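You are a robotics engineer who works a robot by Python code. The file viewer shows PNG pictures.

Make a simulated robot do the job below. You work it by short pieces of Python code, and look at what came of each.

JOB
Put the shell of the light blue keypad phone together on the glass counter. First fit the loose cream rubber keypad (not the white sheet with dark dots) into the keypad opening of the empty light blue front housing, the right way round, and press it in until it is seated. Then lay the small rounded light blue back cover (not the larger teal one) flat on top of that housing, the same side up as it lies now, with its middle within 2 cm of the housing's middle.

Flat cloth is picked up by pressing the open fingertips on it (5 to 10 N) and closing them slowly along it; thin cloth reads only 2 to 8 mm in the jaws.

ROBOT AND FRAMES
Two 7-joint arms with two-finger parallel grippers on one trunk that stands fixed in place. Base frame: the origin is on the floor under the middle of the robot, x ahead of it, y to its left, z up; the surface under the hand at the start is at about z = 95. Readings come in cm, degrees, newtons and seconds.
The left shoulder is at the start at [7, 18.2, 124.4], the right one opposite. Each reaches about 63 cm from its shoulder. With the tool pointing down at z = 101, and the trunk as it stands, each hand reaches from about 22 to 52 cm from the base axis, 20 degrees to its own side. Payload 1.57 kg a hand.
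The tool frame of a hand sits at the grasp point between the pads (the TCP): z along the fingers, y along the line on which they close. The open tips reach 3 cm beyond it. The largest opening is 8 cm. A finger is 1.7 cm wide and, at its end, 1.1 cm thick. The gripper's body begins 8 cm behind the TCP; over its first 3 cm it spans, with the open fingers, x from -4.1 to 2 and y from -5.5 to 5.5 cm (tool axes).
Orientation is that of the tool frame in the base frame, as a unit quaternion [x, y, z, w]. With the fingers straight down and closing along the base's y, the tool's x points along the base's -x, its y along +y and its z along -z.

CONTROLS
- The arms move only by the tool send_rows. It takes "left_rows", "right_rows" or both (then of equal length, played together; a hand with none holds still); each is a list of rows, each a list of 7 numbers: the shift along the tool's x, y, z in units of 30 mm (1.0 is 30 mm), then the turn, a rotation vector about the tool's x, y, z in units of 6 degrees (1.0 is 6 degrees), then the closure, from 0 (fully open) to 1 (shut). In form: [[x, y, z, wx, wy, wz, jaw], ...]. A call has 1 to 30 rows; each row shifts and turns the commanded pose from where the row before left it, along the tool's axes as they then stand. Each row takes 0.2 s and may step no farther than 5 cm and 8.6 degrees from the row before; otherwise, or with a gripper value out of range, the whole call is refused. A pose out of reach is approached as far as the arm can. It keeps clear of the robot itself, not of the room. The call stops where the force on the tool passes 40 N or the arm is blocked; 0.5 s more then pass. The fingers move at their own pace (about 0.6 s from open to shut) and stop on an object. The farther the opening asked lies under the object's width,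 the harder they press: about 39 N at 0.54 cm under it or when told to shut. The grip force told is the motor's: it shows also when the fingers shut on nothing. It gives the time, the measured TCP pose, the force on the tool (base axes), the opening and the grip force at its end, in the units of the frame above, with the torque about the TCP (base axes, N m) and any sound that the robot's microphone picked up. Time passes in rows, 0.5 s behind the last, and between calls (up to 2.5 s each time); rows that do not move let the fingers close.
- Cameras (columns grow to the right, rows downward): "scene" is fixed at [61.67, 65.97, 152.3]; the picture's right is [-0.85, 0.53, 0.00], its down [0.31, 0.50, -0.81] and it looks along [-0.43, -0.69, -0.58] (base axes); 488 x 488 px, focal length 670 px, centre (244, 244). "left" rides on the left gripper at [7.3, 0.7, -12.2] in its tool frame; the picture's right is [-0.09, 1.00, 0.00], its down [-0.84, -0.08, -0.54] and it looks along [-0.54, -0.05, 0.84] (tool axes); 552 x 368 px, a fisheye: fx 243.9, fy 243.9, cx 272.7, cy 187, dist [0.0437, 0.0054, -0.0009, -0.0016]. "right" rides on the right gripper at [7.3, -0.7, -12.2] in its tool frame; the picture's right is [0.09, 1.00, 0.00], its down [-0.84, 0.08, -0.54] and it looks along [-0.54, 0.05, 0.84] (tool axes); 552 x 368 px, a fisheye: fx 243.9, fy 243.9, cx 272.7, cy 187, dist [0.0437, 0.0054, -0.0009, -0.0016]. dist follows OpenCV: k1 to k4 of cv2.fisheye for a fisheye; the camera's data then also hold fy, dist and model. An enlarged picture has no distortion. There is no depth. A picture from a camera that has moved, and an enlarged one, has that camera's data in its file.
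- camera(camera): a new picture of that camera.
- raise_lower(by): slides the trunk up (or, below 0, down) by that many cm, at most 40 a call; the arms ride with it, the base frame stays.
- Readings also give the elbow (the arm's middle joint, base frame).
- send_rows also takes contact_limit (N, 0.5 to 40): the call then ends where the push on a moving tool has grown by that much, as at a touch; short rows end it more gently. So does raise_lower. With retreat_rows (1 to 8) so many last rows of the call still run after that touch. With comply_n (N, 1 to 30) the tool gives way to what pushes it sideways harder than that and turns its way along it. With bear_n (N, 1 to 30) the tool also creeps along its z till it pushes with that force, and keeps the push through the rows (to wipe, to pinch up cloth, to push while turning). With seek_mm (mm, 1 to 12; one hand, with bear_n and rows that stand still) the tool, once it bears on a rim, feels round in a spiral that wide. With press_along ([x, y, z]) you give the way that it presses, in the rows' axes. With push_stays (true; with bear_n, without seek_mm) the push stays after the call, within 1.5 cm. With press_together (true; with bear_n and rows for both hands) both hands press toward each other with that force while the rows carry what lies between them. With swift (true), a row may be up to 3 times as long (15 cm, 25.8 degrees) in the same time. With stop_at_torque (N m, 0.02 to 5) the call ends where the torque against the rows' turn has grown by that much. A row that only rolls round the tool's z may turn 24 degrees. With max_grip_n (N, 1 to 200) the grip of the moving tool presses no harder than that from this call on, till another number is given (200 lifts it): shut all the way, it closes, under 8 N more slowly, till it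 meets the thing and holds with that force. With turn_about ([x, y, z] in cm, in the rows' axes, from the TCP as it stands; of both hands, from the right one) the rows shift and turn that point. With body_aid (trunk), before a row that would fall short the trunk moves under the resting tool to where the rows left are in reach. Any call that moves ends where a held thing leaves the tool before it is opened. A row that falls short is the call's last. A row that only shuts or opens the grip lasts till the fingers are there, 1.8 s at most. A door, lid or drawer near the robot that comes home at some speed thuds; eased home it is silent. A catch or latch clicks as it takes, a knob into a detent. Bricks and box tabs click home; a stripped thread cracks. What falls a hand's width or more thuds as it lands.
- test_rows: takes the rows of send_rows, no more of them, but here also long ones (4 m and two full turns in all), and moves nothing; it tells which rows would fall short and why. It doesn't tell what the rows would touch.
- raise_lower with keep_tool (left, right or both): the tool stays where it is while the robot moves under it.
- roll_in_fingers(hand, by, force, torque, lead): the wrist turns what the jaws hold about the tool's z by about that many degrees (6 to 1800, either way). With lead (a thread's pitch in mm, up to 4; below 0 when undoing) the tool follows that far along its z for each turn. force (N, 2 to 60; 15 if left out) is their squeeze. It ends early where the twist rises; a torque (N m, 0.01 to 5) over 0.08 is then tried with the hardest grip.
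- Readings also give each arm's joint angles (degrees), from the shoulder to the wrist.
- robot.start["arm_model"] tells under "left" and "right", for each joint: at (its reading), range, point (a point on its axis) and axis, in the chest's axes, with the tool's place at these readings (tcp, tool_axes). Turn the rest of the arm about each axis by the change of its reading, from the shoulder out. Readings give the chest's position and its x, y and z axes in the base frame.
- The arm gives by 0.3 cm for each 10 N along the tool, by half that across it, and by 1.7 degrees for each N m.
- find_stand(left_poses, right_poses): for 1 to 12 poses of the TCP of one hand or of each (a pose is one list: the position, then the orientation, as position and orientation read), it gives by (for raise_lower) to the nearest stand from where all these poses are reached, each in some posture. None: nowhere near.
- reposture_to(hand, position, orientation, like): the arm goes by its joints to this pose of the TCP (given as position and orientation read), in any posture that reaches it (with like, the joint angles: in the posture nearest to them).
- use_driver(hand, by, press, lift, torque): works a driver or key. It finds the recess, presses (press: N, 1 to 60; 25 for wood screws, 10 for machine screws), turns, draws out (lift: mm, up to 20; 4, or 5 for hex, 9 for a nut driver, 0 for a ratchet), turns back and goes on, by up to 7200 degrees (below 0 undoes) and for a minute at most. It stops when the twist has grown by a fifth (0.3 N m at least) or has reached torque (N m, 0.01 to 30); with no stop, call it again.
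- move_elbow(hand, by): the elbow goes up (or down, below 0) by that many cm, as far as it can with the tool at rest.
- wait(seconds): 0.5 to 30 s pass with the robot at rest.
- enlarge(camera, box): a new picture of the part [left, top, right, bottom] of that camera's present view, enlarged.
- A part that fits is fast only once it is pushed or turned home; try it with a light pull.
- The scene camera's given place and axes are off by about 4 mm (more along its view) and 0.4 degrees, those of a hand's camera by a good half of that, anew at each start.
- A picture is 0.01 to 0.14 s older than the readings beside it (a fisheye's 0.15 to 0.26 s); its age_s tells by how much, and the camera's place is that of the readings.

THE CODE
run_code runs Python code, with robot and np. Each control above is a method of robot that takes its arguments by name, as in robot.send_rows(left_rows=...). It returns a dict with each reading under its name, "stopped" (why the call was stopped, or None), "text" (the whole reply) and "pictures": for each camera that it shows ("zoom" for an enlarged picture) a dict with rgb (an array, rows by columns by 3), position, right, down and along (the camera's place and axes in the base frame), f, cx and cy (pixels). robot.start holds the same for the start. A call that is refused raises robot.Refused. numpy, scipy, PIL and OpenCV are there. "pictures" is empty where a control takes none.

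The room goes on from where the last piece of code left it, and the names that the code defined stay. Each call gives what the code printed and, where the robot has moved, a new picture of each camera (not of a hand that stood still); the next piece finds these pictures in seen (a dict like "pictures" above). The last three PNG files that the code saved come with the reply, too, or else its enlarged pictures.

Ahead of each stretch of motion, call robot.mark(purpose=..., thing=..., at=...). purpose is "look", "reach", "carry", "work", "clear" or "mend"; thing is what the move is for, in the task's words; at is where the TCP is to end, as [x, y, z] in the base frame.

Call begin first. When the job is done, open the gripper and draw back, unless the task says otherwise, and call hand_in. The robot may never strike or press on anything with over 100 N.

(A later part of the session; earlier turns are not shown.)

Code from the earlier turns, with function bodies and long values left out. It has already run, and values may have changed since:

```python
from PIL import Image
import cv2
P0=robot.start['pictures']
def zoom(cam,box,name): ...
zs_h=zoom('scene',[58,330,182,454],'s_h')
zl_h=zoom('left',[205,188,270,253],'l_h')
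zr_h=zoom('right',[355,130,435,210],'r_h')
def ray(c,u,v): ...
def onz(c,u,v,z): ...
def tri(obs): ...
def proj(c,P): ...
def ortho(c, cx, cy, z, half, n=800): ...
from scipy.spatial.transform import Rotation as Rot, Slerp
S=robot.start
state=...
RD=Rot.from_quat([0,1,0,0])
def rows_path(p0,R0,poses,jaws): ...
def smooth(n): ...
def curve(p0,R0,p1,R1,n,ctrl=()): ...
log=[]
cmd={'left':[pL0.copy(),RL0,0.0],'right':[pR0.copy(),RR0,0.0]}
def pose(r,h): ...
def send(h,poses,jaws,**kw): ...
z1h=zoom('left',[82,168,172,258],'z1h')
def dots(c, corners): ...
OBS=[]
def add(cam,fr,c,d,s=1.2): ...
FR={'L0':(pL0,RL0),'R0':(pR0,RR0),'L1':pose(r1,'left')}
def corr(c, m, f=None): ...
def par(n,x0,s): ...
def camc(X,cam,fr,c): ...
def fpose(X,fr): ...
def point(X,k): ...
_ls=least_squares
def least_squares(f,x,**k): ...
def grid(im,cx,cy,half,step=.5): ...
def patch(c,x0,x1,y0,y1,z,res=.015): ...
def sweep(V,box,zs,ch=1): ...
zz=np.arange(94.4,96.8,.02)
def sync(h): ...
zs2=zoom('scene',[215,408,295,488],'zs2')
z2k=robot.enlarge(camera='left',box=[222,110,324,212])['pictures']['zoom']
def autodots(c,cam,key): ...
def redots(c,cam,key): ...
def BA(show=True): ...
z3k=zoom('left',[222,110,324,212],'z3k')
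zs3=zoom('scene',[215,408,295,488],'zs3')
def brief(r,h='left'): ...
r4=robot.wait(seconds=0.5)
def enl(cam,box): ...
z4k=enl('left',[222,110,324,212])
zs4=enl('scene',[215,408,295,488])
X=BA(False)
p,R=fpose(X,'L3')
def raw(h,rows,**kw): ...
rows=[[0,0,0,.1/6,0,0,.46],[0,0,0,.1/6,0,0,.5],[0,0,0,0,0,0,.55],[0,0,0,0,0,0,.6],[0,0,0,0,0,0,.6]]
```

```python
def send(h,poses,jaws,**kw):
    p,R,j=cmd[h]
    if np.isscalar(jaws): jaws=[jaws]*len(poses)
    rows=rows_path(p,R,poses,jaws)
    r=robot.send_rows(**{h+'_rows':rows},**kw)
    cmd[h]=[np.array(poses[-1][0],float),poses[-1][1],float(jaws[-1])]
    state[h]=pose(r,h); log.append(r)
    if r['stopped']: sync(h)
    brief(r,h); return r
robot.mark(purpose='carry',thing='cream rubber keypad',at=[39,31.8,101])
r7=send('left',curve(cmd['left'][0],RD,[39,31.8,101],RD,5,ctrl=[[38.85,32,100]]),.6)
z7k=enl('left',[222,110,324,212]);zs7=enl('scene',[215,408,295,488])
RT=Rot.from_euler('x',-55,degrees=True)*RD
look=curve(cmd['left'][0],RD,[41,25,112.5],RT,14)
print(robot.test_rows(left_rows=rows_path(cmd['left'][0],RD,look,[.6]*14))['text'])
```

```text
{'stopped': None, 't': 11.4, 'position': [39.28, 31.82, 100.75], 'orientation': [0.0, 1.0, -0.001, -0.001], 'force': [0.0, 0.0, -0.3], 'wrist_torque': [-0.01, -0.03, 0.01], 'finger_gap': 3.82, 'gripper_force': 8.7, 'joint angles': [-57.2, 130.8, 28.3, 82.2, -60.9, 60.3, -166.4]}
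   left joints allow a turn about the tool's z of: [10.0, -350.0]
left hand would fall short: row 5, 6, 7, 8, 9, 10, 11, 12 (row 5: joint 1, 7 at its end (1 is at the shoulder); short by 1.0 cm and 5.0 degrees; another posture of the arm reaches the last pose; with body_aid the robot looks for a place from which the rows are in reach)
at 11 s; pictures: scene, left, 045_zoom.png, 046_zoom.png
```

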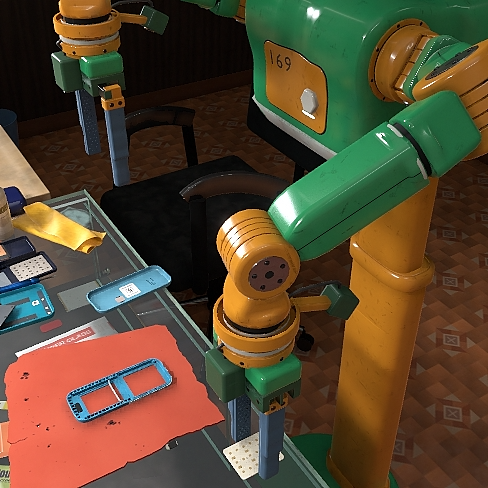

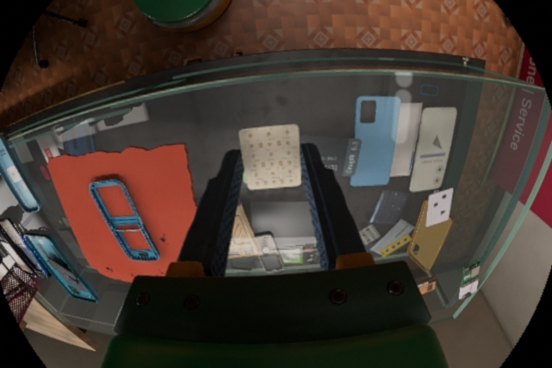

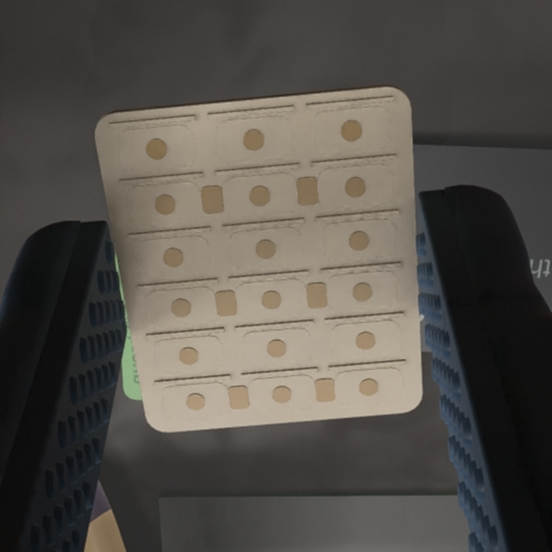

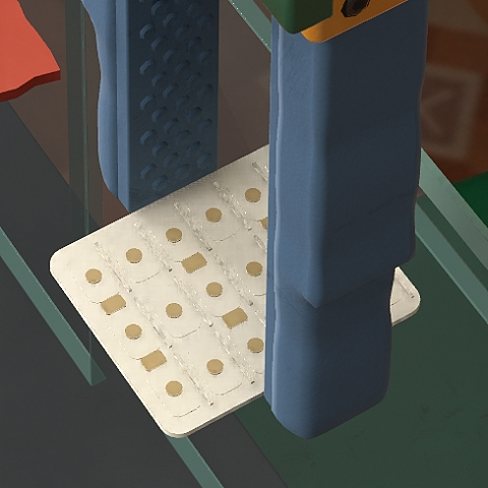

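```python
sync('left');p0,R0=cmd['left'][:2]
HP=np.array([43.0,15.4,100.5])
def test(poses,h='left'):
    return robot.test_rows(**{h+'_rows':rows_path(cmd[h][0],cmd[h][1],poses,[cmd[h][2]]*len(poses))})['text']
print('direct',test(curve(p0,R0,HP,RD,10)+[(HP-[0,0,2.3],RD)]))
cR=np.array(P0['right']['position']);cS=np.array(P0['scene']['position'])
for P in([41,24,112.5],[41,21,110],[38,22,112]):
  for yaw,ax,tl in[(0,0,55),(20,0,55),(40,0,55),(0,20,58),(20,20,58),(30,-15,52)]:
    a=np.radians(ax);RT=Rot.from_rotvec(-np.radians(tl)*np.array([np.cos(a),np.sin(a),0]))*Rot.from_euler('z',yaw,degrees=True)*RD
    tip=np.array(P)+RT.apply([0,0,3]);v=cR-tip;v/=np.linalg.norm(v)
    c1=curve(p0,R0,P,RT,14,ctrl=[[39.5,28,110]]);c2=curve(P,RT,HP,RD,14,ctrl=[[42.5,16,108]])
    print(P,yaw,ax,tl,round(v@RT.apply([0,0,1]),2),test(c1+c2)[:170])
```

```text
direct left hand would fall short: row 7, 8, 9, 10, 11 (row 7: joint 1, 2 at its end (1 is at the shoulder); short by 1.2 cm and 0.0 degrees; another posture of the arm reaches the last pose; with body_aid the robot looks for a place from which the rows are in reach)
[41, 24, 112.5] 0 0 55 0.38 left hand would fall short: row 5, 6, 7, 8, 9, 10, 11, 12, 23, 24, 25, 26, 27, 28 (row 5: joint 1, 7 at its end (1 is at the shoulder); short by 0.6 cm and 3.0 degrees; a
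[41, 24, 112.5] 20 0 55 0.38 left hand would fall short: row 8, 10, 12, 24, 25, 26, 27, 28 (row 8: joint 1, 7 at its end (1 is at the shoulder); short by 1.2 cm and 6.0 degrees; another posture of th
[41, 24, 112.5] 40 0 55 0.38 left hand would fall short: row 24, 25, 26, 27 (row 24: joint 1, 2 at its end (1 is at the shoulder); short by 1.2 cm and 5.0 degrees; another posture of the arm reaches 
[41, 24, 112.5] 0 20 58 0.28 left hand would fall short: row 7, 8, 9, 10, 11, 12, 24, 25, 26, 27, 28 (row 7: joint 1, 7 at its end (1 is at the shoulder); short by 1.2 cm and 5.0 degrees; another pos
[41, 24, 112.5] 20 20 58 0.28 left hand would fall short: row 13, 25, 26, 27, 28 (row 13: joint 1, 7 at its end (1 is at the shoulder); short by 0.4 cm and 3.0 degrees; another posture of the arm reac
[41, 24, 112.5] 30 -15 52 0.37 left hand would fall short: row 7, 9, 11, 13, 24, 25, 26, 27, 28 (row 7: joint 1, 7 at its end (1 is at the shoulder); short by 0.7 cm and 3.0 degrees; another posture of
[41, 21, 110] 0 0 55 0.26 left hand would fall short: row 5, 6, 7, 8, 9, 10, 11, 12, 13, 24, 25, 26, 27, 28 (row 5: joint 1, 7 at its end (1 is at the shoulder); short by 0.4 cm and 2.0 degrees; a
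[41, 21, 110] 20 0 55 0.26 left hand would fall short: row 9, 11, 13, 25, 26, 27, 28 (row 9: joint 1, 7 at its end (1 is at the shoulder); short by 0.5 cm and 3.0 degrees; another posture of the ar
[41, 21, 110] 40 0 55 0.26 left hand would fall short: row 24, 25, 26, 27 (row 24: joint 1, 2 at its end (1 is at the shoulder); short by 1.2 cm and 6.0 degrees; another posture of the arm reaches 
[41, 21, 110] 0 20 58 0.17 left hand would fall short: row 7, 8, 9, 10, 11, 12, 13, 24, 25, 26, 27, 28 (row 7: joint 1, 7 at its end (1 is at the shoulder); short by 0.6 cm and 3.0 degrees; another
[41, 21, 110] 20 20 58 0.17 left hand would fall short: row 13, 26, 27, 28 (row 13: joint 1, 7 at its end (1 is at the shoulder); short by 0.6 cm and 3.0 degrees; another posture of the arm reaches 
[41, 21, 110] 30 -15 52 0.26 left hand would fall short: row 8, 10, 12, 25, 26, 27 (row 8: joint 1, 7 at its end (1 is at the shoulder); short by 0.6 cm and 3.0 degrees; another posture of the arm re
[38, 22, 112] 0 0 55 0.34 left hand would fall short: row 6, 7, 8, 9, 10, 11, 12, 14, 23, 24, 25, 26, 27, 28 (row 6: joint 1, 7 at its end (1 is at the shoulder); short by 1.4 cm and 5.0 degrees; 
[38, 22, 112] 20 0 55 0.34 left hand would fall short: row 25, 26, 27, 28 (row 25: joint 1, 2 at its end (1 is at the shoulder); short by 1.2 cm and 5.0 degrees; another posture of the arm reaches 
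[38, 22, 112] 40 0 55 0.34 left hand would fall short: row 24, 25, 26, 27 (row 24: joint 1, 2 at its end (1 is at the shoulder); short by 0.9 cm and 4.0 degrees; another posture of the arm reaches 
[38, 22, 112] 0 20 58 0.27 left hand would fall short: row 8, 9, 10, 11, 12, 14, 24, 25, 26, 27, 28 (row 8: joint 1, 7 at its end (1 is at the shoulder); short by 0.5 cm and 3.0 degrees; another po
[38, 22, 112] 20 20 58 0.27 left hand would fall short: row 26, 27, 28 (row 26: joint 1, 2 at its end (1 is at the shoulder); short by 0.9 cm and 4.0 degrees; another posture of the arm reaches the 
[38, 22, 112] 30 -15 52 0.32 left hand would fall short: row 22, 23, 24, 25, 27 (row 22: joint 1, 2 at its end (1 is at the shoulder); short by 0.8 cm and 3.0 degrees; another posture of the arm reac
at 11 s; pictures: scene
```

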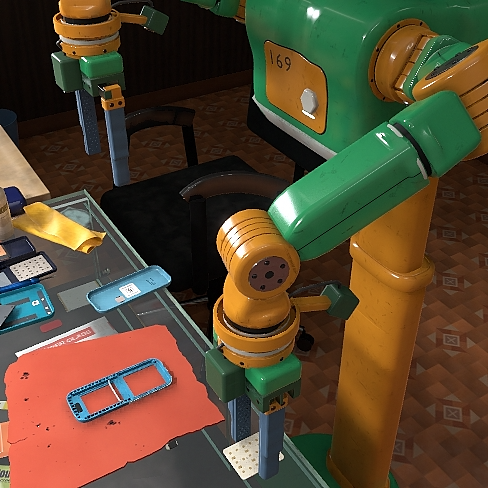

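```python
AM=robot.start['arm_model'];CH=np.array(S['chest position'])
def fk(h,q,dz=0):
    m=AM[h];R=np.eye(3);t=np.zeros(3);el=None
    for i in range(7):
        a=np.array(m['axis'][i]);p=np.array(m['point'][i])
        if i==3: el=R@p+t
        Q=Rot.from_rotvec(a/np.linalg.norm(a)*np.radians(q[i]-m['at'][i])).as_matrix()
        t=R@(p-Q@p)+t;R=R@Q
    o=CH+[0,0,dz]
    return R@np.array(m['tcp'])+t+o,Rot.from_matrix(R@np.array(m['tool_axes']).T),el+o
print(fk('left',r7['left_joint angles'])[0],r7['left_position'])
def ik(h,P,Rr,q0,dz=0,w=.3):
    rg=np.array(AM[h]['range'])
    def f(q):
        p,R,_=fk(h,q,dz);mg=np.minimum(q-rg[:,0],rg[:,1]-q)
        return np.r_[10*(p-P),5*np.degrees((R*Rr.inv()).as_rotvec()),w*np.exp(-mg/12),.0005*(q-q0)]
    s=_ls(f,np.clip(q0,rg[:,0]+.1,rg[:,1]-.1),bounds=(rg[:,0],rg[:,1]),max_nfev=150)
    return s.x.round(0),round(float(np.linalg.norm(s.fun[:6])/10),2),fk(h,s.x,dz)[2].round(0)
q=np.array(r7['left_joint angles'])
for dz in(0,-5,-8,-10,-12,-15):
    print(dz,ik('left',np.array([43,15.4,98.6]),RD,q,dz))
print(ik('left',np.array([43,15.4,98.6]),RD,np.array([108,14,-86,78,-74,101,-113.])))
print(ik('left',p0,RD,np.array([108,14,-86,78,-74,101,-113.])))
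for dz in(0,-8,-12):
    for P in([37.8,0,98.3],[46.2,15.4,99.2]):
        print(dz,P,ik('right',np.array(P),RD,np.array(r7['right_joint angles']),dz))
```

```text
[ 38.951  31.771 101.027] [39.28, 31.82, 100.75]
0 (array([ -66.,  147.,   44.,   91.,  -68.,   55., -136.]), 3.92, array([ 25.,  29., 131.]))
-5 (array([ -66.,  147.,   54.,   86.,  -67.,   68., -137.]), 2.3, array([ 25.,  29., 126.]))
-8 (array([ -66.,  147.,   60.,   83.,  -68.,   76., -138.]), 1.73, array([ 25.,  28., 123.]))
-10 (array([ -66.,  147.,   65.,   81.,  -68.,   81., -138.]), 1.51, array([ 25.,  28., 121.]))
-12 (array([ -66.,  147.,   70.,   79.,  -69.,   86., -138.]), 1.44, array([ 25.,  28., 120.]))
-15 (array([ -66.,  147.,   77.,   76.,  -71.,   93., -138.]), 1.59, array([ 25.,  28., 117.]))
(array([  90.,   30., -103.,   73.,  -87.,   78., -137.]), 0.0, array([ 27.,  27., 124.]))
(array([  90.,   61.,  -97.,   80.,  -89.,   83., -161.]), 0.0, array([ 20.,  36., 124.]))
0 [37.8, 0, 98.3] (array([  88.,    5., -101.,   75.,  -89.,   79., -110.]), 0.0, array([ 29., -18., 123.]))
0 [46.2, 15.4, 99.2] (array([  83.,  -23.,  -90.,   32.,  -97.,   76., -125.]), 8.33, array([ 26.,  -8., 122.]))
-8 [37.8, 0, 98.3] (array([ 104.,    5., -103.,   76.,  -73.,   82., -112.]), 0.0, array([ 28., -18., 121.]))
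-8 [46.2, 15.4, 99.2] (array([  95.,  -23.,  -90.,   32.,  -87.,   83., -125.]), 8.28, array([ 26.,  -8., 118.]))
-12 [37.8, 0, 98.3] (array([ 112.,    4., -105.,   73.,  -65.,   85., -115.]), 0.0, array([ 28., -17., 120.]))
-12 [46.2, 15.4, 99.2] (array([ 101.,  -23.,  -90.,   31.,  -82.,   87., -125.]), 8.59, array([ 26.,  -8., 116.]))
at 11 s; pictures: none, as the robot has not moved
```

```python
qB=np.array([90,45,-100,78,-87,80,-140.])
for P in([37.8,0,98.3],[37.8,0,103],[46.2,15.4,99.2],[46.2,15.4,103],[43,15.4,106]): print(P,ik('left',np.array(P),RD,qB))
PL=np.array([39,31.8,106.]);qL=ik('left',PL,RD,q,w=0)[0];print(qL)
def fish(c,P):
    qq=np.array(P)-c['position'];x,y,z=qq@c['right'],qq@c['down'],qq@c['along'];r=np.hypot(x,y);th=np.arctan2(r,z);k=c['dist']
    td=th*(1+k[0]*th**2+k[1]*th**4+k[2]*th**6+k[3]*th**8);return np.array([c['cx']+c['f']*td*x/r,c['cy']+c['f']*td*y/r])
for P,yaw,ax,tl in[([38,20,114],0,0,55),([36,20,114],0,0,55),([36,20,114],20,0,58),([38,18,115],0,-10,55),([40,22,114],0,-10,58)]:
    a=np.radians(ax);RT=Rot.from_rotvec(-np.radians(tl)*np.array([np.cos(a),np.sin(a),0]))*Rot.from_euler('z',yaw,degrees=True)*RD
    tip=np.array(P)+RT.apply([0,0,3]);v=cR-tip;v/=np.linalg.norm(v)
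    s=ik('left',np.array(P),RT,qB);print(P,yaw,ax,tl,round(v@RT.apply([0,0,1]),2),fish(P0['right'],tip),s)
    print('   ',[fk('left',qL+(s[0]-qL)*t)[0].round(0).tolist() for t in np.linspace(0,1,9)])
```

```text
[37.8, 0, 98.3] (array([  88.,    5., -101.,   75.,  -89.,   79., -110.]), 0.0, array([ 29.,  18., 123.]))
[37.8, 0, 103] (array([  98.,    5., -102.,   77.,  -80.,   81., -110.]), 0.0, array([ 29.,  18., 127.]))
[46.2, 15.4, 99.2] (array([  88.,   21., -100.,   54.,  -85.,   80., -148.]), 0.0, array([ 28.,  24., 123.]))
[46.2, 15.4, 103] (array([  95.,   22., -103.,   56.,  -80.,   84., -147.]), 0.0, array([ 28.,  24., 126.]))
[43, 15.4, 106] (array([ 104.,   30., -108.,   75.,  -75.,   83., -138.]), 0.0, array([ 27.,  27., 129.]))
[ -49.  131.   29.   81.  -59.   70. -168.]
[38, 20, 114] 0 0 55 0.36 [497.18  188.632] (array([  59.,   58.,  -34.,   74.,  -59.,  100., -161.]), 0.0, array([ 19.,  36., 119.]))
    [[39.0, 32.0, 106.0], [37.0, 37.0, 109.0], [35.0, 39.0, 110.0], [34.0, 40.0, 110.0], [33.0, 38.0, 109.0], [34.0, 35.0, 109.0], [36.0, 30.0, 109.0], [37.0, 25.0, 111.0], [38.0, 20.0, 114.0]]
[36, 20, 114] 0 0 55 0.36 [506.505 170.562] (array([  52.,   63.,  -30.,   82.,  -56.,   97., -159.]), 0.0, array([ 17.,  37., 119.]))
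    [[39.0, 32.0, 106.0], [37.0, 36.0, 109.0], [35.0, 38.0, 110.0], [34.0, 38.0, 110.0], [33.0, 37.0, 109.0], [34.0, 34.0, 109.0], [35.0, 30.0, 110.0], [36.0, 25.0, 111.0], [36.0, 20.0, 114.0]]
[36, 20, 114] 20 0 58 0.41 [506.92  171.164] (array([  68.,   70.,  -59.,   81.,  -42.,   89., -148.]), 0.0, array([ 16.,  38., 122.]))
    [[39.0, 32.0, 106.0], [37.0, 36.0, 109.0], [35.0, 39.0, 110.0], [33.0, 39.0, 110.0], [33.0, 37.0, 109.0], [33.0, 34.0, 109.0], [34.0, 29.0, 109.0], [35.0, 24.0, 111.0], [36.0, 20.0, 114.0]]
[38, 18, 115] 0 -10 55 0.38 [493.965 189.099] (array([  77.,   54.,  -59.,   64.,  -49.,  102., -160.]), 0.0, array([ 21.,  35., 122.]))
    [[39.0, 32.0, 106.0], [37.0, 38.0, 109.0], [34.0, 41.0, 110.0], [32.0, 40.0, 109.0], [32.0, 38.0, 108.0], [34.0, 34.0, 108.0], [36.0, 28.0, 109.0], [37.0, 23.0, 111.0], [38.0, 18.0, 115.0]]
[40, 22, 114] 0 -10 58 0.47 [501.465 203.6  ] (array([  77.,   46.,  -50.,   39.,  -60.,  115., -172.]), 0.69, array([ 23.,  33., 122.]))
    [[39.0, 32.0, 106.0], [37.0, 39.0, 110.0], [34.0, 43.0, 111.0], [32.0, 44.0, 109.0], [31.0, 42.0, 107.0], [33.0, 38.0, 106.0], [36.0, 32.0, 107.0], [38.0, 27.0, 110.0], [39.0, 22.0, 114.0]]
at 11 s; pictures: none, as the robot has not moved
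```

```python
robot.mark(purpose='carry',thing='cream rubber keypad',at=[36,20,114])
r8=send('left',curve(p0,R0,[39,31.8,105],RD,4),.6)
RT=Rot.from_rotvec(-np.radians(58)*np.array([1,0,0]))*Rot.from_euler('z',20,degrees=True)*RD
r9=robot.reposture_to(hand='left',position=[36,20,114],orientation=RT.as_quat().tolist(),like=[68,70,-59,81,-42,89,-148]);brief(r9)
state['left']=pose(r9,'left');sync('left')
z9=zoom('right',[480,145,530,195],'z9');z9k=zoom('left',[222,110,324,212],'z9k')
```

```text
{'stopped': None, 't': 12.5, 'position': [38.71, 31.62, 105.03], 'orientation': [0.0, 1.0, -0.001, 0.0], 'force': [-0.8, 0.5, -0.1], 'wrist_torque': [0.0, 0.02, -0.01], 'finger_gap': 3.82, 'gripper_force': 8.9, 'joint angles': [-48.5, 129.9, 28.1, 84.2, -59.8, 67.7, -166.2]}
   left joints allow a turn about the tool's z of: [10.0, -350.0]
Traceback (most recent call last):
  File "code26", line 5, in <module>
    r9=robot.reposture_to(hand='left',position=[36,20,114],orientation=RT.as_quat().tolist(),like=[68,70,-59,81,-42,89,-148]);brief(r9)
Refused: it found no way there; nothing moved
at 13 s; pictures: scene, left
```

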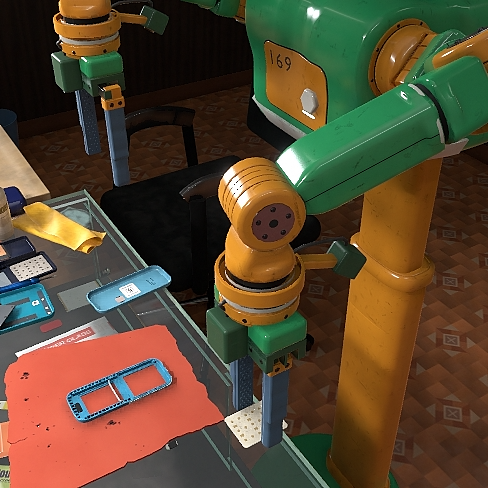

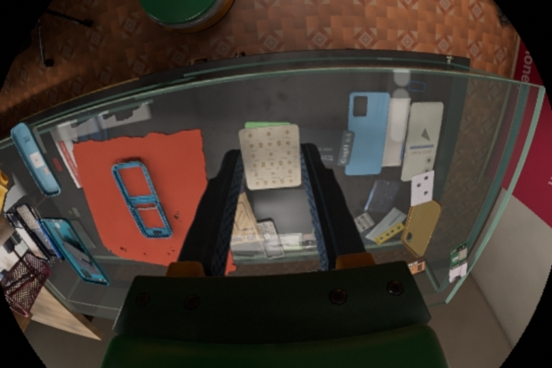

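```python
done=None
for P,yaw,ax,tl in[([38,22,112],20,0,55),([38,22,113],40,0,56),([36,21,114],40,0,56),([38,20,114],0,0,55),([40,23,113],40,0,55),([34,20,114],30,0,56)]:
    a=np.radians(ax);RT=Rot.from_rotvec(-np.radians(tl)*np.array([np.cos(a),np.sin(a),0]))*Rot.from_euler('z',yaw,degrees=True)*RD
    s=ik('left',np.array(P),RT,qB);print(P,yaw,s)
    robot.mark(purpose='look',thing='key side of the cream rubber keypad',at=P)
    try:
        r9=robot.reposture_to(hand='left',position=P,orientation=RT.as_quat().tolist(),like=s[0].tolist());brief(r9);done=(P,RT);break
    except robot.Refused as e: print(e)
if done:
    state['left']=pose(r9,'left');cmd['left'][:2]=[np.array(P,float),RT]
    u,v=fish(P0['right'],np.array(P)+RT.apply([0,0,3]))
    z9=zoom('right',[int(u-28),int(v-28),int(u+28),int(v+28)],'z9');z9k=zoom('left',[222,110,324,212],'z9k')
```

```text
[38, 22, 112] 20 (array([  69.,   64.,  -59.,   68.,  -48.,   95., -153.]), 0.0, array([ 18.,  37., 122.]))
it found no way there; nothing moved
[38, 22, 113] 40 (array([  94.,   66.,  -95.,   67.,  -32.,   89., -140.]), 0.0, array([ 18.,  37., 125.]))
it found no way there; nothing moved
[36, 21, 114] 40 (array([  96.,   72.,  -94.,   79.,  -33.,   86., -135.]), 0.0, array([ 16.,  38., 125.]))
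it found no way there; nothing moved
[38, 20, 114] 0 (array([  59.,   58.,  -34.,   74.,  -59.,  100., -161.]), 0.0, array([ 19.,  36., 119.]))
{'stopped': None, 't': 15.8, 'position': [38.04, 19.92, 114.09], 'orientation': [0.0, 0.887, -0.462, -0.002], 'force': [0.0, -0.5, -0.4], 'wrist_torque': [-0.01, 0.01, -0.02], 'finger_gap': 3.82, 'gripper_force': 9.1, 'joint angles': [58.3, 58.4, -33.0, 75.1, -58.7, 100.1, -159.4]}
z9 (552, 552, 3) {'position': array([ 30.52,  -4.56, 126.85]), 'right': array([-0.092,  0.996, -0.001]), 'down': array([0.838, 0.078, 0.539]), 'along': array([ 0.537,  0.049, -0.842]), 'f': 1028.6, 'cx': -1023.0, 'cy': 269.6, 'age_s': 0.235}
z9k (552, 552, 3) {'position': array([ 30.74,  30.41, 120.54]), 'right': array([ 0.09 ,  0.569, -0.817]), 'down': array([0.839, 0.399, 0.37 ]), 'along': array([ 0.536, -0.719, -0.442]), 'f': 1264.7, 'cx': 274.2, 'cy': 418.1, 'age_s': 0.166}
at 16 s; pictures: scene, left, z9.png, z9k.png
```

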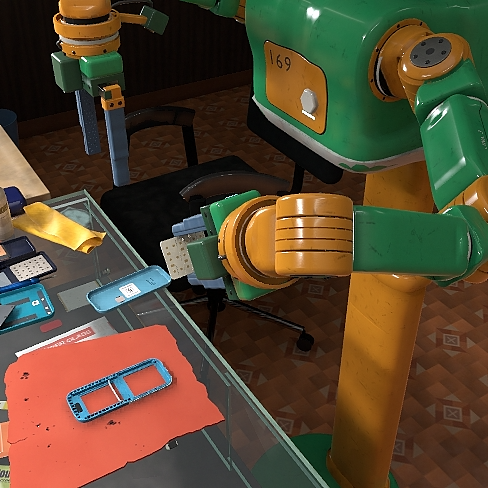

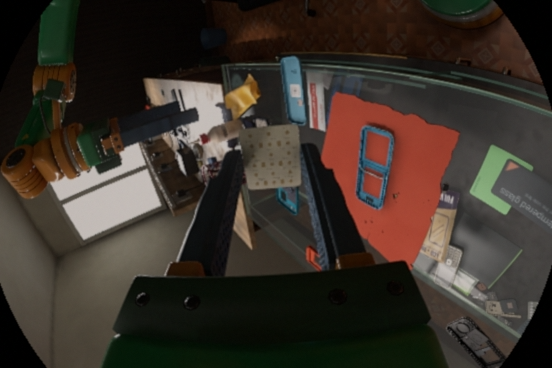

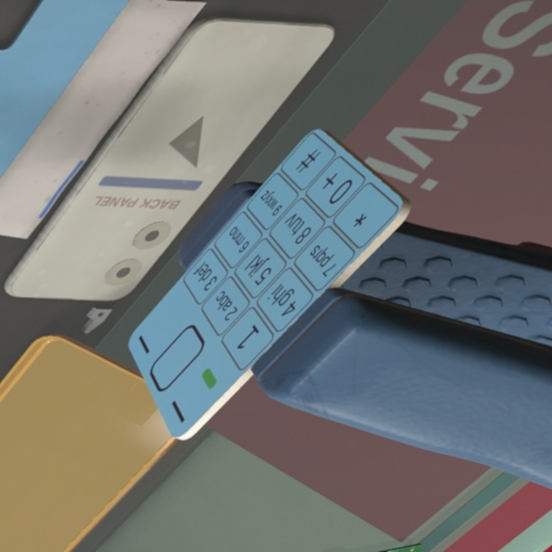

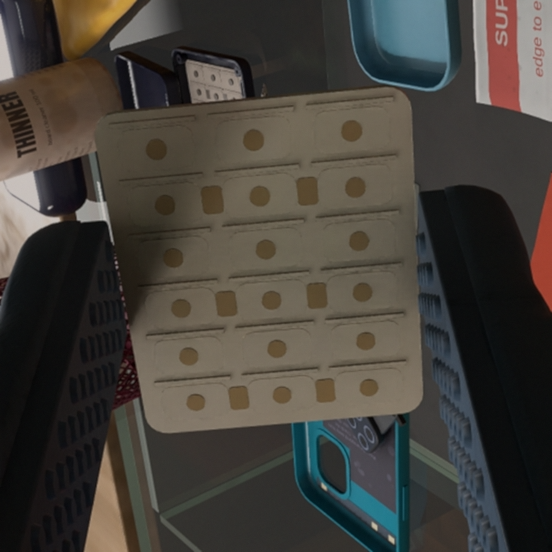

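```python
z9h=enl('left',[330,120,424,214]);z9c=enl('left',[255,52,335,132])
HP=np.array([43.0,15.4,100.3])
path=curve(cmd['left'][0],cmd['left'][1],HP,RD,15,ctrl=[[42.5,15.6,107]]);path+=[path[-1]]*3
tx=test(path);print(tx)
if tx.startswith('every'):
    robot.mark(purpose='carry',thing='cream rubber keypad',at=HP.tolist())
    r10=send('left',path,.6)
    z10k=zoom('left',[222,100,334,212],'z10k');zs10=zoom('scene',[58,330,182,454],'zs10');zr10=zoom('right',[370,125,430,185],'zr10')
```

```text
every row is in reach
{'stopped': None, 't': 20.0, 'position': [43.01, 15.32, 100.28], 'orientation': [0.001, 1.0, -0.001, -0.002], 'force': [-0.2, -0.2, -0.3], 'mean force': [0.13, -0.1, -0.39], 'wrist_torque': [0.03, 0.01, -0.04], 'finger_gap': 3.82, 'gripper_force': 8.8, 'joint angles': [71.7, 29.0, -66.6, 75.4, -109.1, 99.1, -138.5]}
   left joints allow a turn about the tool's z of: [30.0, -320.0]
z10k (552, 552, 3) {'position': array([ 35.75,  15.99, 112.48]), 'right': array([ 0.095,  0.996, -0.002]), 'down': array([ 0.838, -0.079,  0.54 ]), 'along': array([ 0.537, -0.053, -0.842]), 'f': 1139.2, 'cx': 248.7, 'cy': 431.4, 'age_s': 0.176}
zs10 (488, 488, 3) {'position': array([ 61.67,  65.97, 152.3 ]), 'right': array([-0.85 ,  0.527,  0.   ]), 'down': array([ 0.308,  0.497, -0.811]), 'along': array([-0.427, -0.69 , -0.585]), 'f': 2638.3, 'cx': 732.0, 'cy': -338.5, 'age_s': 0.106}
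zr10 (552, 552, 3) {'position': array([ 30.53,  -4.74, 126.94]), 'right': array([-0.092,  0.996,  0.   ]), 'down': array([0.839, 0.077, 0.539]), 'along': array([ 0.537,  0.05 , -0.842]), 'f': 1661.1, 'cx': -695.0, 'cy': 528.7, 'age_s': 0.245}
at 20 s; pictures: scene, left, z10k.png, zs10.png, zr10.png
```

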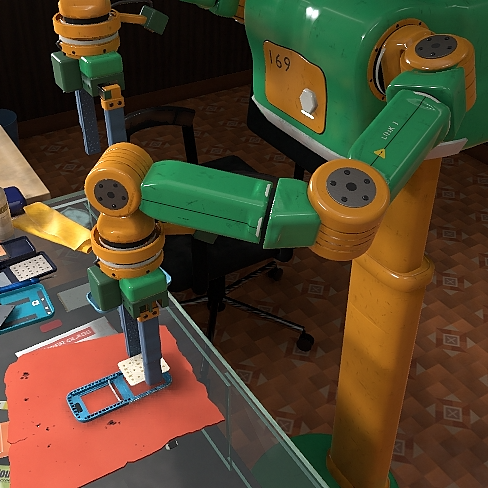

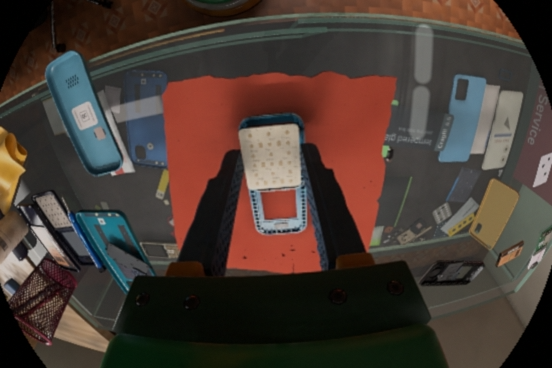

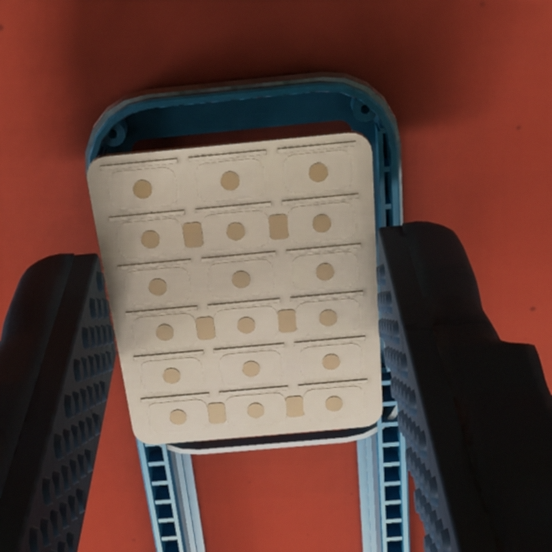

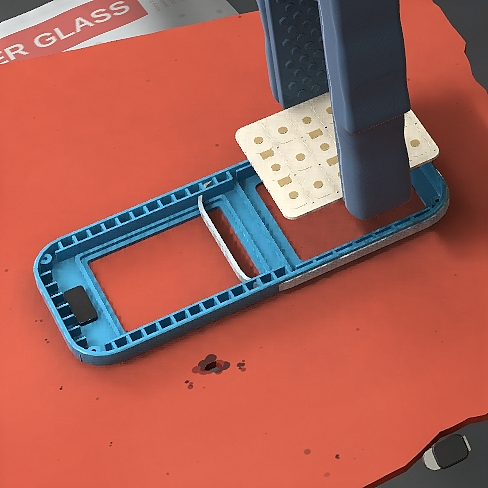

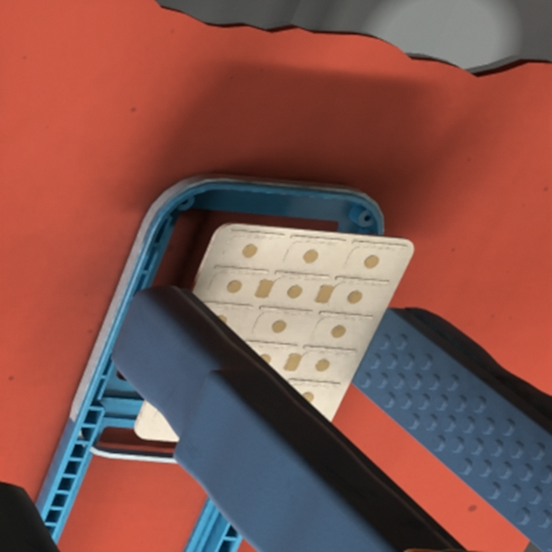

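```python
z10h=enl('left',[235,175,325,265]);zs10k=enl('scene',[100,335,182,417]);z10n=enl('left',[232,100,312,180])
def big(z,box,f=4,g=1.):
    a=z['rgb'][box[1]:box[3],box[0]:box[2]];a=(255*(a/255.)**g).astype(np.uint8);return cv2.resize(a,None,fx=f,fy=f,interpolation=cv2.INTER_CUBIC)
Image.fromarray(big(z10h,[0,0,552,552],2)).save('o1.png')
Image.fromarray(big(zs10k,[0,0,488,488],2)).save('o2.png')
Image.fromarray(big(z10n,[0,60,552,300],2,.55)).save('o3.png')
```

```text
at 20 s; pictures: o1.png, o2.png, o3.png
```

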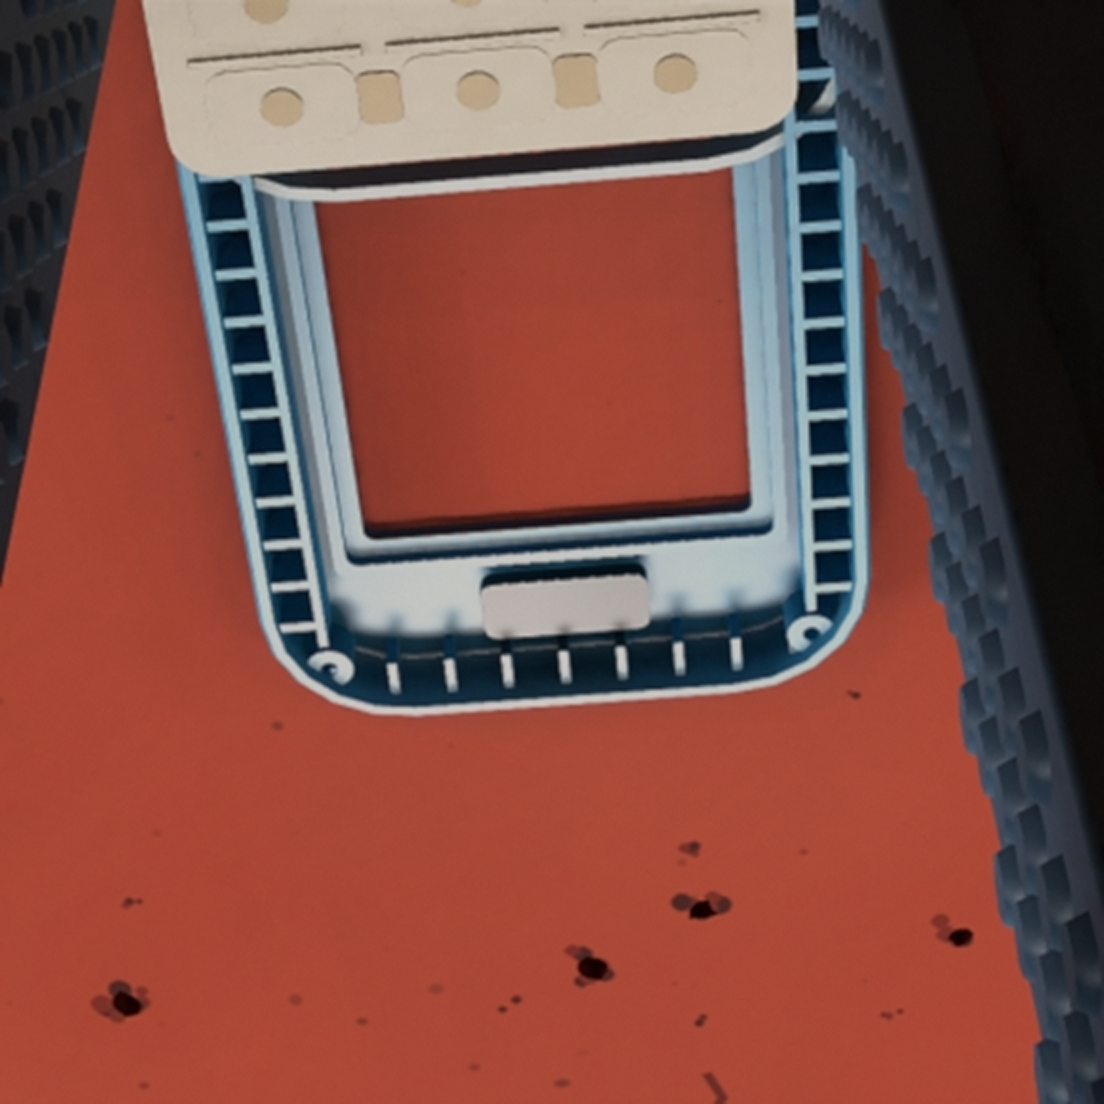

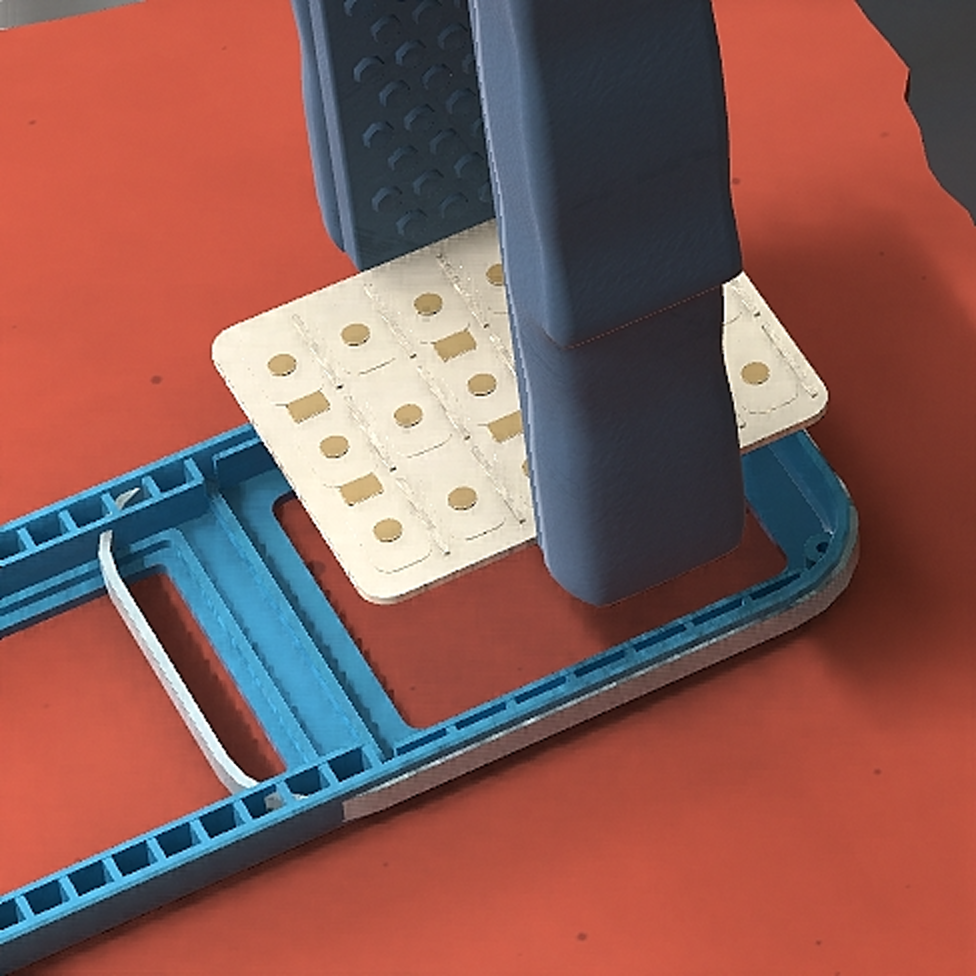

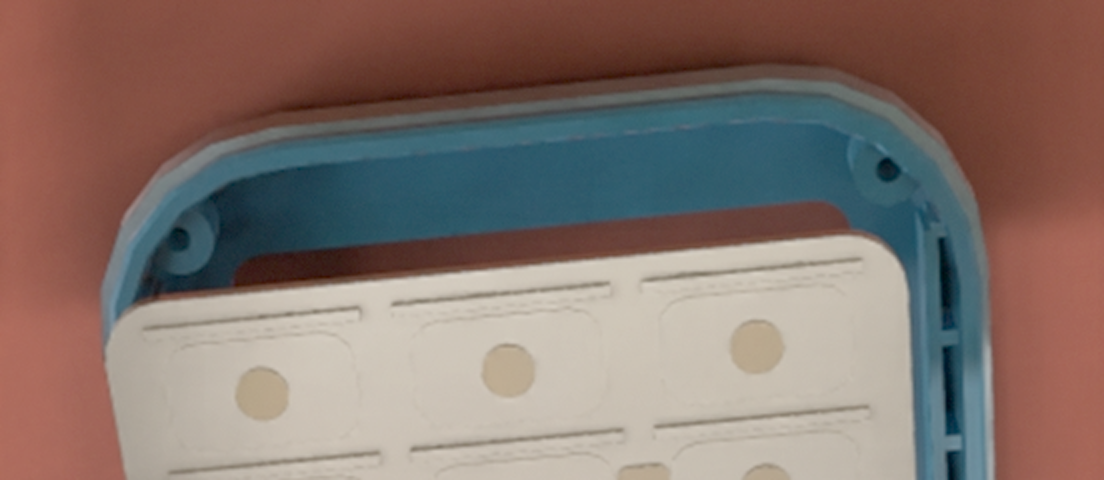

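```python
FR['L10']=pose(r10,'left');FR['R10']=pose(r10,'right')
par('hold',[-.13,0,2.92,0,0,0],[.5,.5,.5,2,2,2])
D=dots(z10k,[[142,188],[319,172],[178,417],[334,403]])
add('left','L10',z10k,{('h','L10')+k:v for k,v in D.items()},.6)
add('left','L10',z10n,{'b00':(179/2,60+239/2),'b01':(887/2,60+169/2)},1.)
add('left','L10',z10h,{'b10':(330/2,667/2),'b11':(811/2,633/2)},1.)
add('scene',None,zs10k,{('h','L10')+k:(u/2,v/2) for k,(u,v) in {(5,0):(282,365),(4,0):(355.5,334.5),(3,0):(428,304),(5,1):(334,447),(4,1):(408,415.5),(3,1):(482,384.5),(5,2):(387.5,530.5),(4,2):(462,498.5),(0,2):(755.5,373.5)}.items()},.6)
add('scene',None,zs10k,{'b01':(820/2,546/2)},1.)
add('right','R10',zr10,{('h','L10')+k:v for k,v in {(0,0):(249.5,250.5),(0,1):(310.5,256),(0,2):(372,261.5),(1,0):(234,286),(1,1):(294.5,291.5),(1,2):(355,297),(2,1):(279,326),(2,2):(338.5,331),(3,2):(322,364.5)}.items()},.8)
add('right','R10',zr10,{'b00':(186,202),'b01':(365.5,217)},1.5)
X=BA()
def kpose(X,fr):
    q=X['hold'];p,R=fpose(X,fr);return p+R.apply(q[:3]),np.degrees((R*Rot.from_rotvec(np.radians(q[3:]))*RD).as_rotvec())
print(kpose(X,'L10'))
HV=[camc(X,'scene',None,zs_h),camc(X,'left','L0',zl_h),camc(X,'right','R0',zr_h),camc(X,'left','L1',z1h)]
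print('mat',sweep(HV,(47.6,49.4,18.4,19.9),zz,0),'rim+',sweep(HV,(46.3,50.3,17.1,17.7),zz),'rib',sweep(HV,(45.3,45.9,14.4,16.4),zz))
def rr(cx,cy,z,hx,hy,r,yaw=0):
    pts=[]
    for sx,sy,a0 in[(1,1,0),(-1,1,90),(-1,-1,180),(1,-1,270)]:
        for a in np.radians(np.linspace(a0,a0+90,8)): pts.append([sx*(hx-r)+r*np.cos(a),sy*(hy-r)+r*np.sin(a),0])
    return Rot.from_euler('z',yaw,degrees=True).apply(pts)+[cx,cy,z]
def draw(c,polys,f=3,box=None,g=1.):
    im=cv2.resize((255*(c['rgb']/255.)**g).astype(np.uint8),None,fx=f,fy=f,interpolation=cv2.INTER_CUBIC)
    for P,col in polys: cv2.polylines(im,[np.int32(np.round((proj(c,P)*f-.5)*16))],True,col,1,cv2.LINE_AA,4)
    return im if box is None else im[box[1]*f:box[3]*f,box[0]*f:box[2]*f]
hc=np.mean([X[k] for k in('b00','b01','b10','b11')],0);print('housing centre',hc)
pol=[(rr(hc[0],hc[1],hc[2]+.2,5.6,2.3,1.1),(255,255,0)),(rr(hc[0]-3.0,hc[1],hc[2]-.35,2.33,1.94,.3),(255,0,255))]
Image.fromarray(np.vstack([np.hstack([draw(HV[0],pol,3,[200,60,460,320]),draw(HV[1],pol,3,[140,60,400,320])]),np.hstack([draw(HV[2],pol,3,[135,80,395,340]),draw(HV[3],pol,3,[110,60,370,320])])])).save('o1.png')
```

```text
scene [ 0.204  0.212  0.64   0.1   -0.071 -0.207] +- [0.162 0.17  0.211 0.131 0.127 0.114]
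left [ 0.115 -0.138  0.129 -0.116 -0.044  0.146] +- [0.043 0.056 0.075 0.132 0.125 0.099]
right [-0.115 -0.029 -0.104  0.034 -0.1   -0.014] +- [0.115 0.111 0.153 0.153 0.153 0.152]
pitch [0.74  1.204] +- [0.002 0.004]
fing [ 0.835  0.079  2.95  -0.003 -0.   ] +- [0.008 0.013 0.071 0.02  0.02 ]
kA [38.957 31.984 95.145 -0.001  0.011  0.04 ] +- [0.063 0.066 0.098 0.048 0.048 0.127]
L0 [ 0.015 -0.06  -0.011  0.131  0.133 -0.087] +- [0.08  0.08  0.082 0.135 0.144 0.117]
R0 [-0.005 -0.088  0.052  0.012  0.066 -0.022] +- [0.1   0.094 0.109 0.165 0.174 0.159]
L1 [ 0.009  0.11   0.037  0.103 -0.06  -0.057] +- [0.06  0.062 0.066 0.142 0.173 0.116]
b00 [41.095 13.551 95.689] +- [0.068 0.073 0.101]
b01 [41.099 17.271 95.688] +- [0.065 0.069 0.099]
b10 [51.281 13.538 95.698] +- [0.083 0.08  0.105]
b11 [51.254 17.277 95.739] +- [0.08  0.075 0.103]
stain [48.714 19.032 95.28 ] +- [0.075 0.073 0.103]
L2 [-0.067 -0.03   0.046 -0.013  0.015 -0.007] +- [0.073 0.088 0.111 0.248 0.248 0.247]
L3 [-0.026  0.045 -0.019  0.041 -0.135 -0.093] +- [0.061 0.064 0.068 0.194 0.193 0.128]
hold [-0.028 -0.018  2.837 -0.022  0.523 -0.159] +- [0.026 0.022 0.078 0.247 0.244 0.126]
L10 [ 0.133  0.015 -0.007 -0.132 -0.308 -0.12 ] +- [0.065 0.069 0.07  0.196 0.174 0.137]
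R10 [-0.021 -0.001 -0.04  -0.09  -0.041 -0.003] +- [0.102 0.1   0.113 0.201 0.214 0.187]
rms 0.46744663882062826
left L1 ('f', 'L1', -1, 1, 5.12) [4.609 1.203]
scene None b01 [2.316 0.46 ]
(array([43.175, 15.304, 97.436]), array([-0.224,  0.444, -0.077]))
mat (np.float64(95.28), np.float64(0.71)) rim+ (np.float64(95.78), np.float64(0.74)) rib (np.float64(95.5), np.float64(0.82))
housing centre [46.182 15.409 95.704]
at 20 s; pictures: o1.png
```

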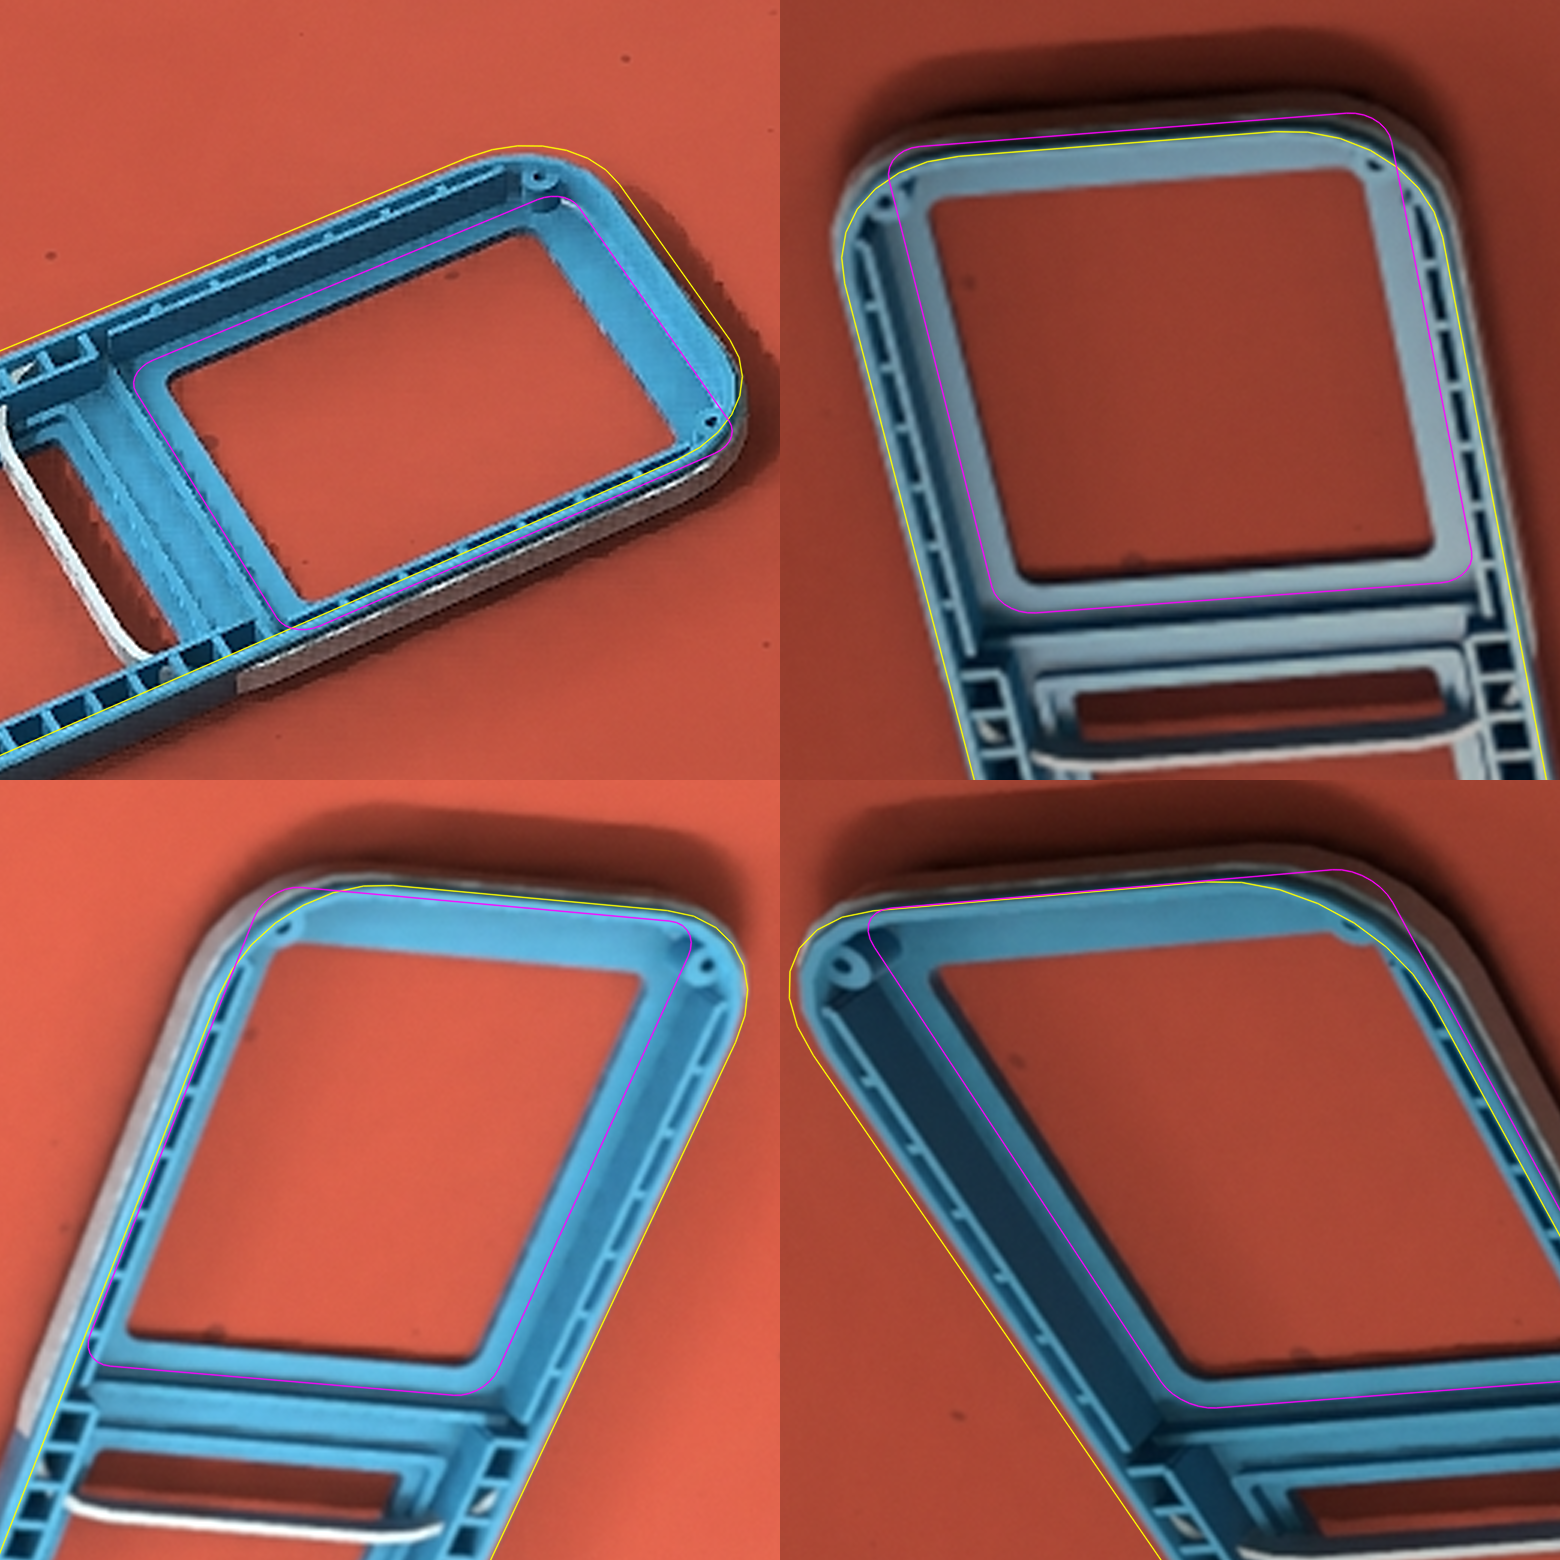

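```python
T=cmd['left'][0]+[.02,.09,-1.27]
robot.mark(purpose='carry',thing='cream rubber keypad',at=[T[0],T[1],98.8])
path=curve(cmd['left'][0],RD,T,RD,5);path+=[path[-1]]*2
r11=send('left',path,.6,contact_limit=3)
z11=enl('left',[205,112,345,252]);z11k=enl('left',[226,110,318,202]);zs11=enl('scene',[100,345,182,427]);zr11=enl('right',[370,125,430,185])
Image.fromarray(big(z11,[0,0,552,552],2,.7)).save('o1.png')
Image.fromarray(big(zs11,[0,0,488,488],2)).save('o2.png')
Image.fromarray(big(zr11,[0,0,552,552],2,.8)).save('o3.png')
```

```text
{'stopped': None, 't': 21.6, 'position': [43.12, 15.38, 99.03], 'orientation': [0.001, 1.0, -0.001, -0.002], 'force': [-0.3, -0.8, 0.3], 'mean force': [0.35, -0.3, 0.0], 'wrist_torque': [0.03, 0.01, 0.0], 'finger_gap': 3.82, 'gripper_force': 8.7, 'joint angles': [70.3, 29.3, -67.3, 75.0, -109.9, 97.3, -139.1]}
   left joints allow a turn about the tool's z of: [30.0, -320.0]
at 22 s; pictures: scene, left, o1.png, o2.png, o3.png
```

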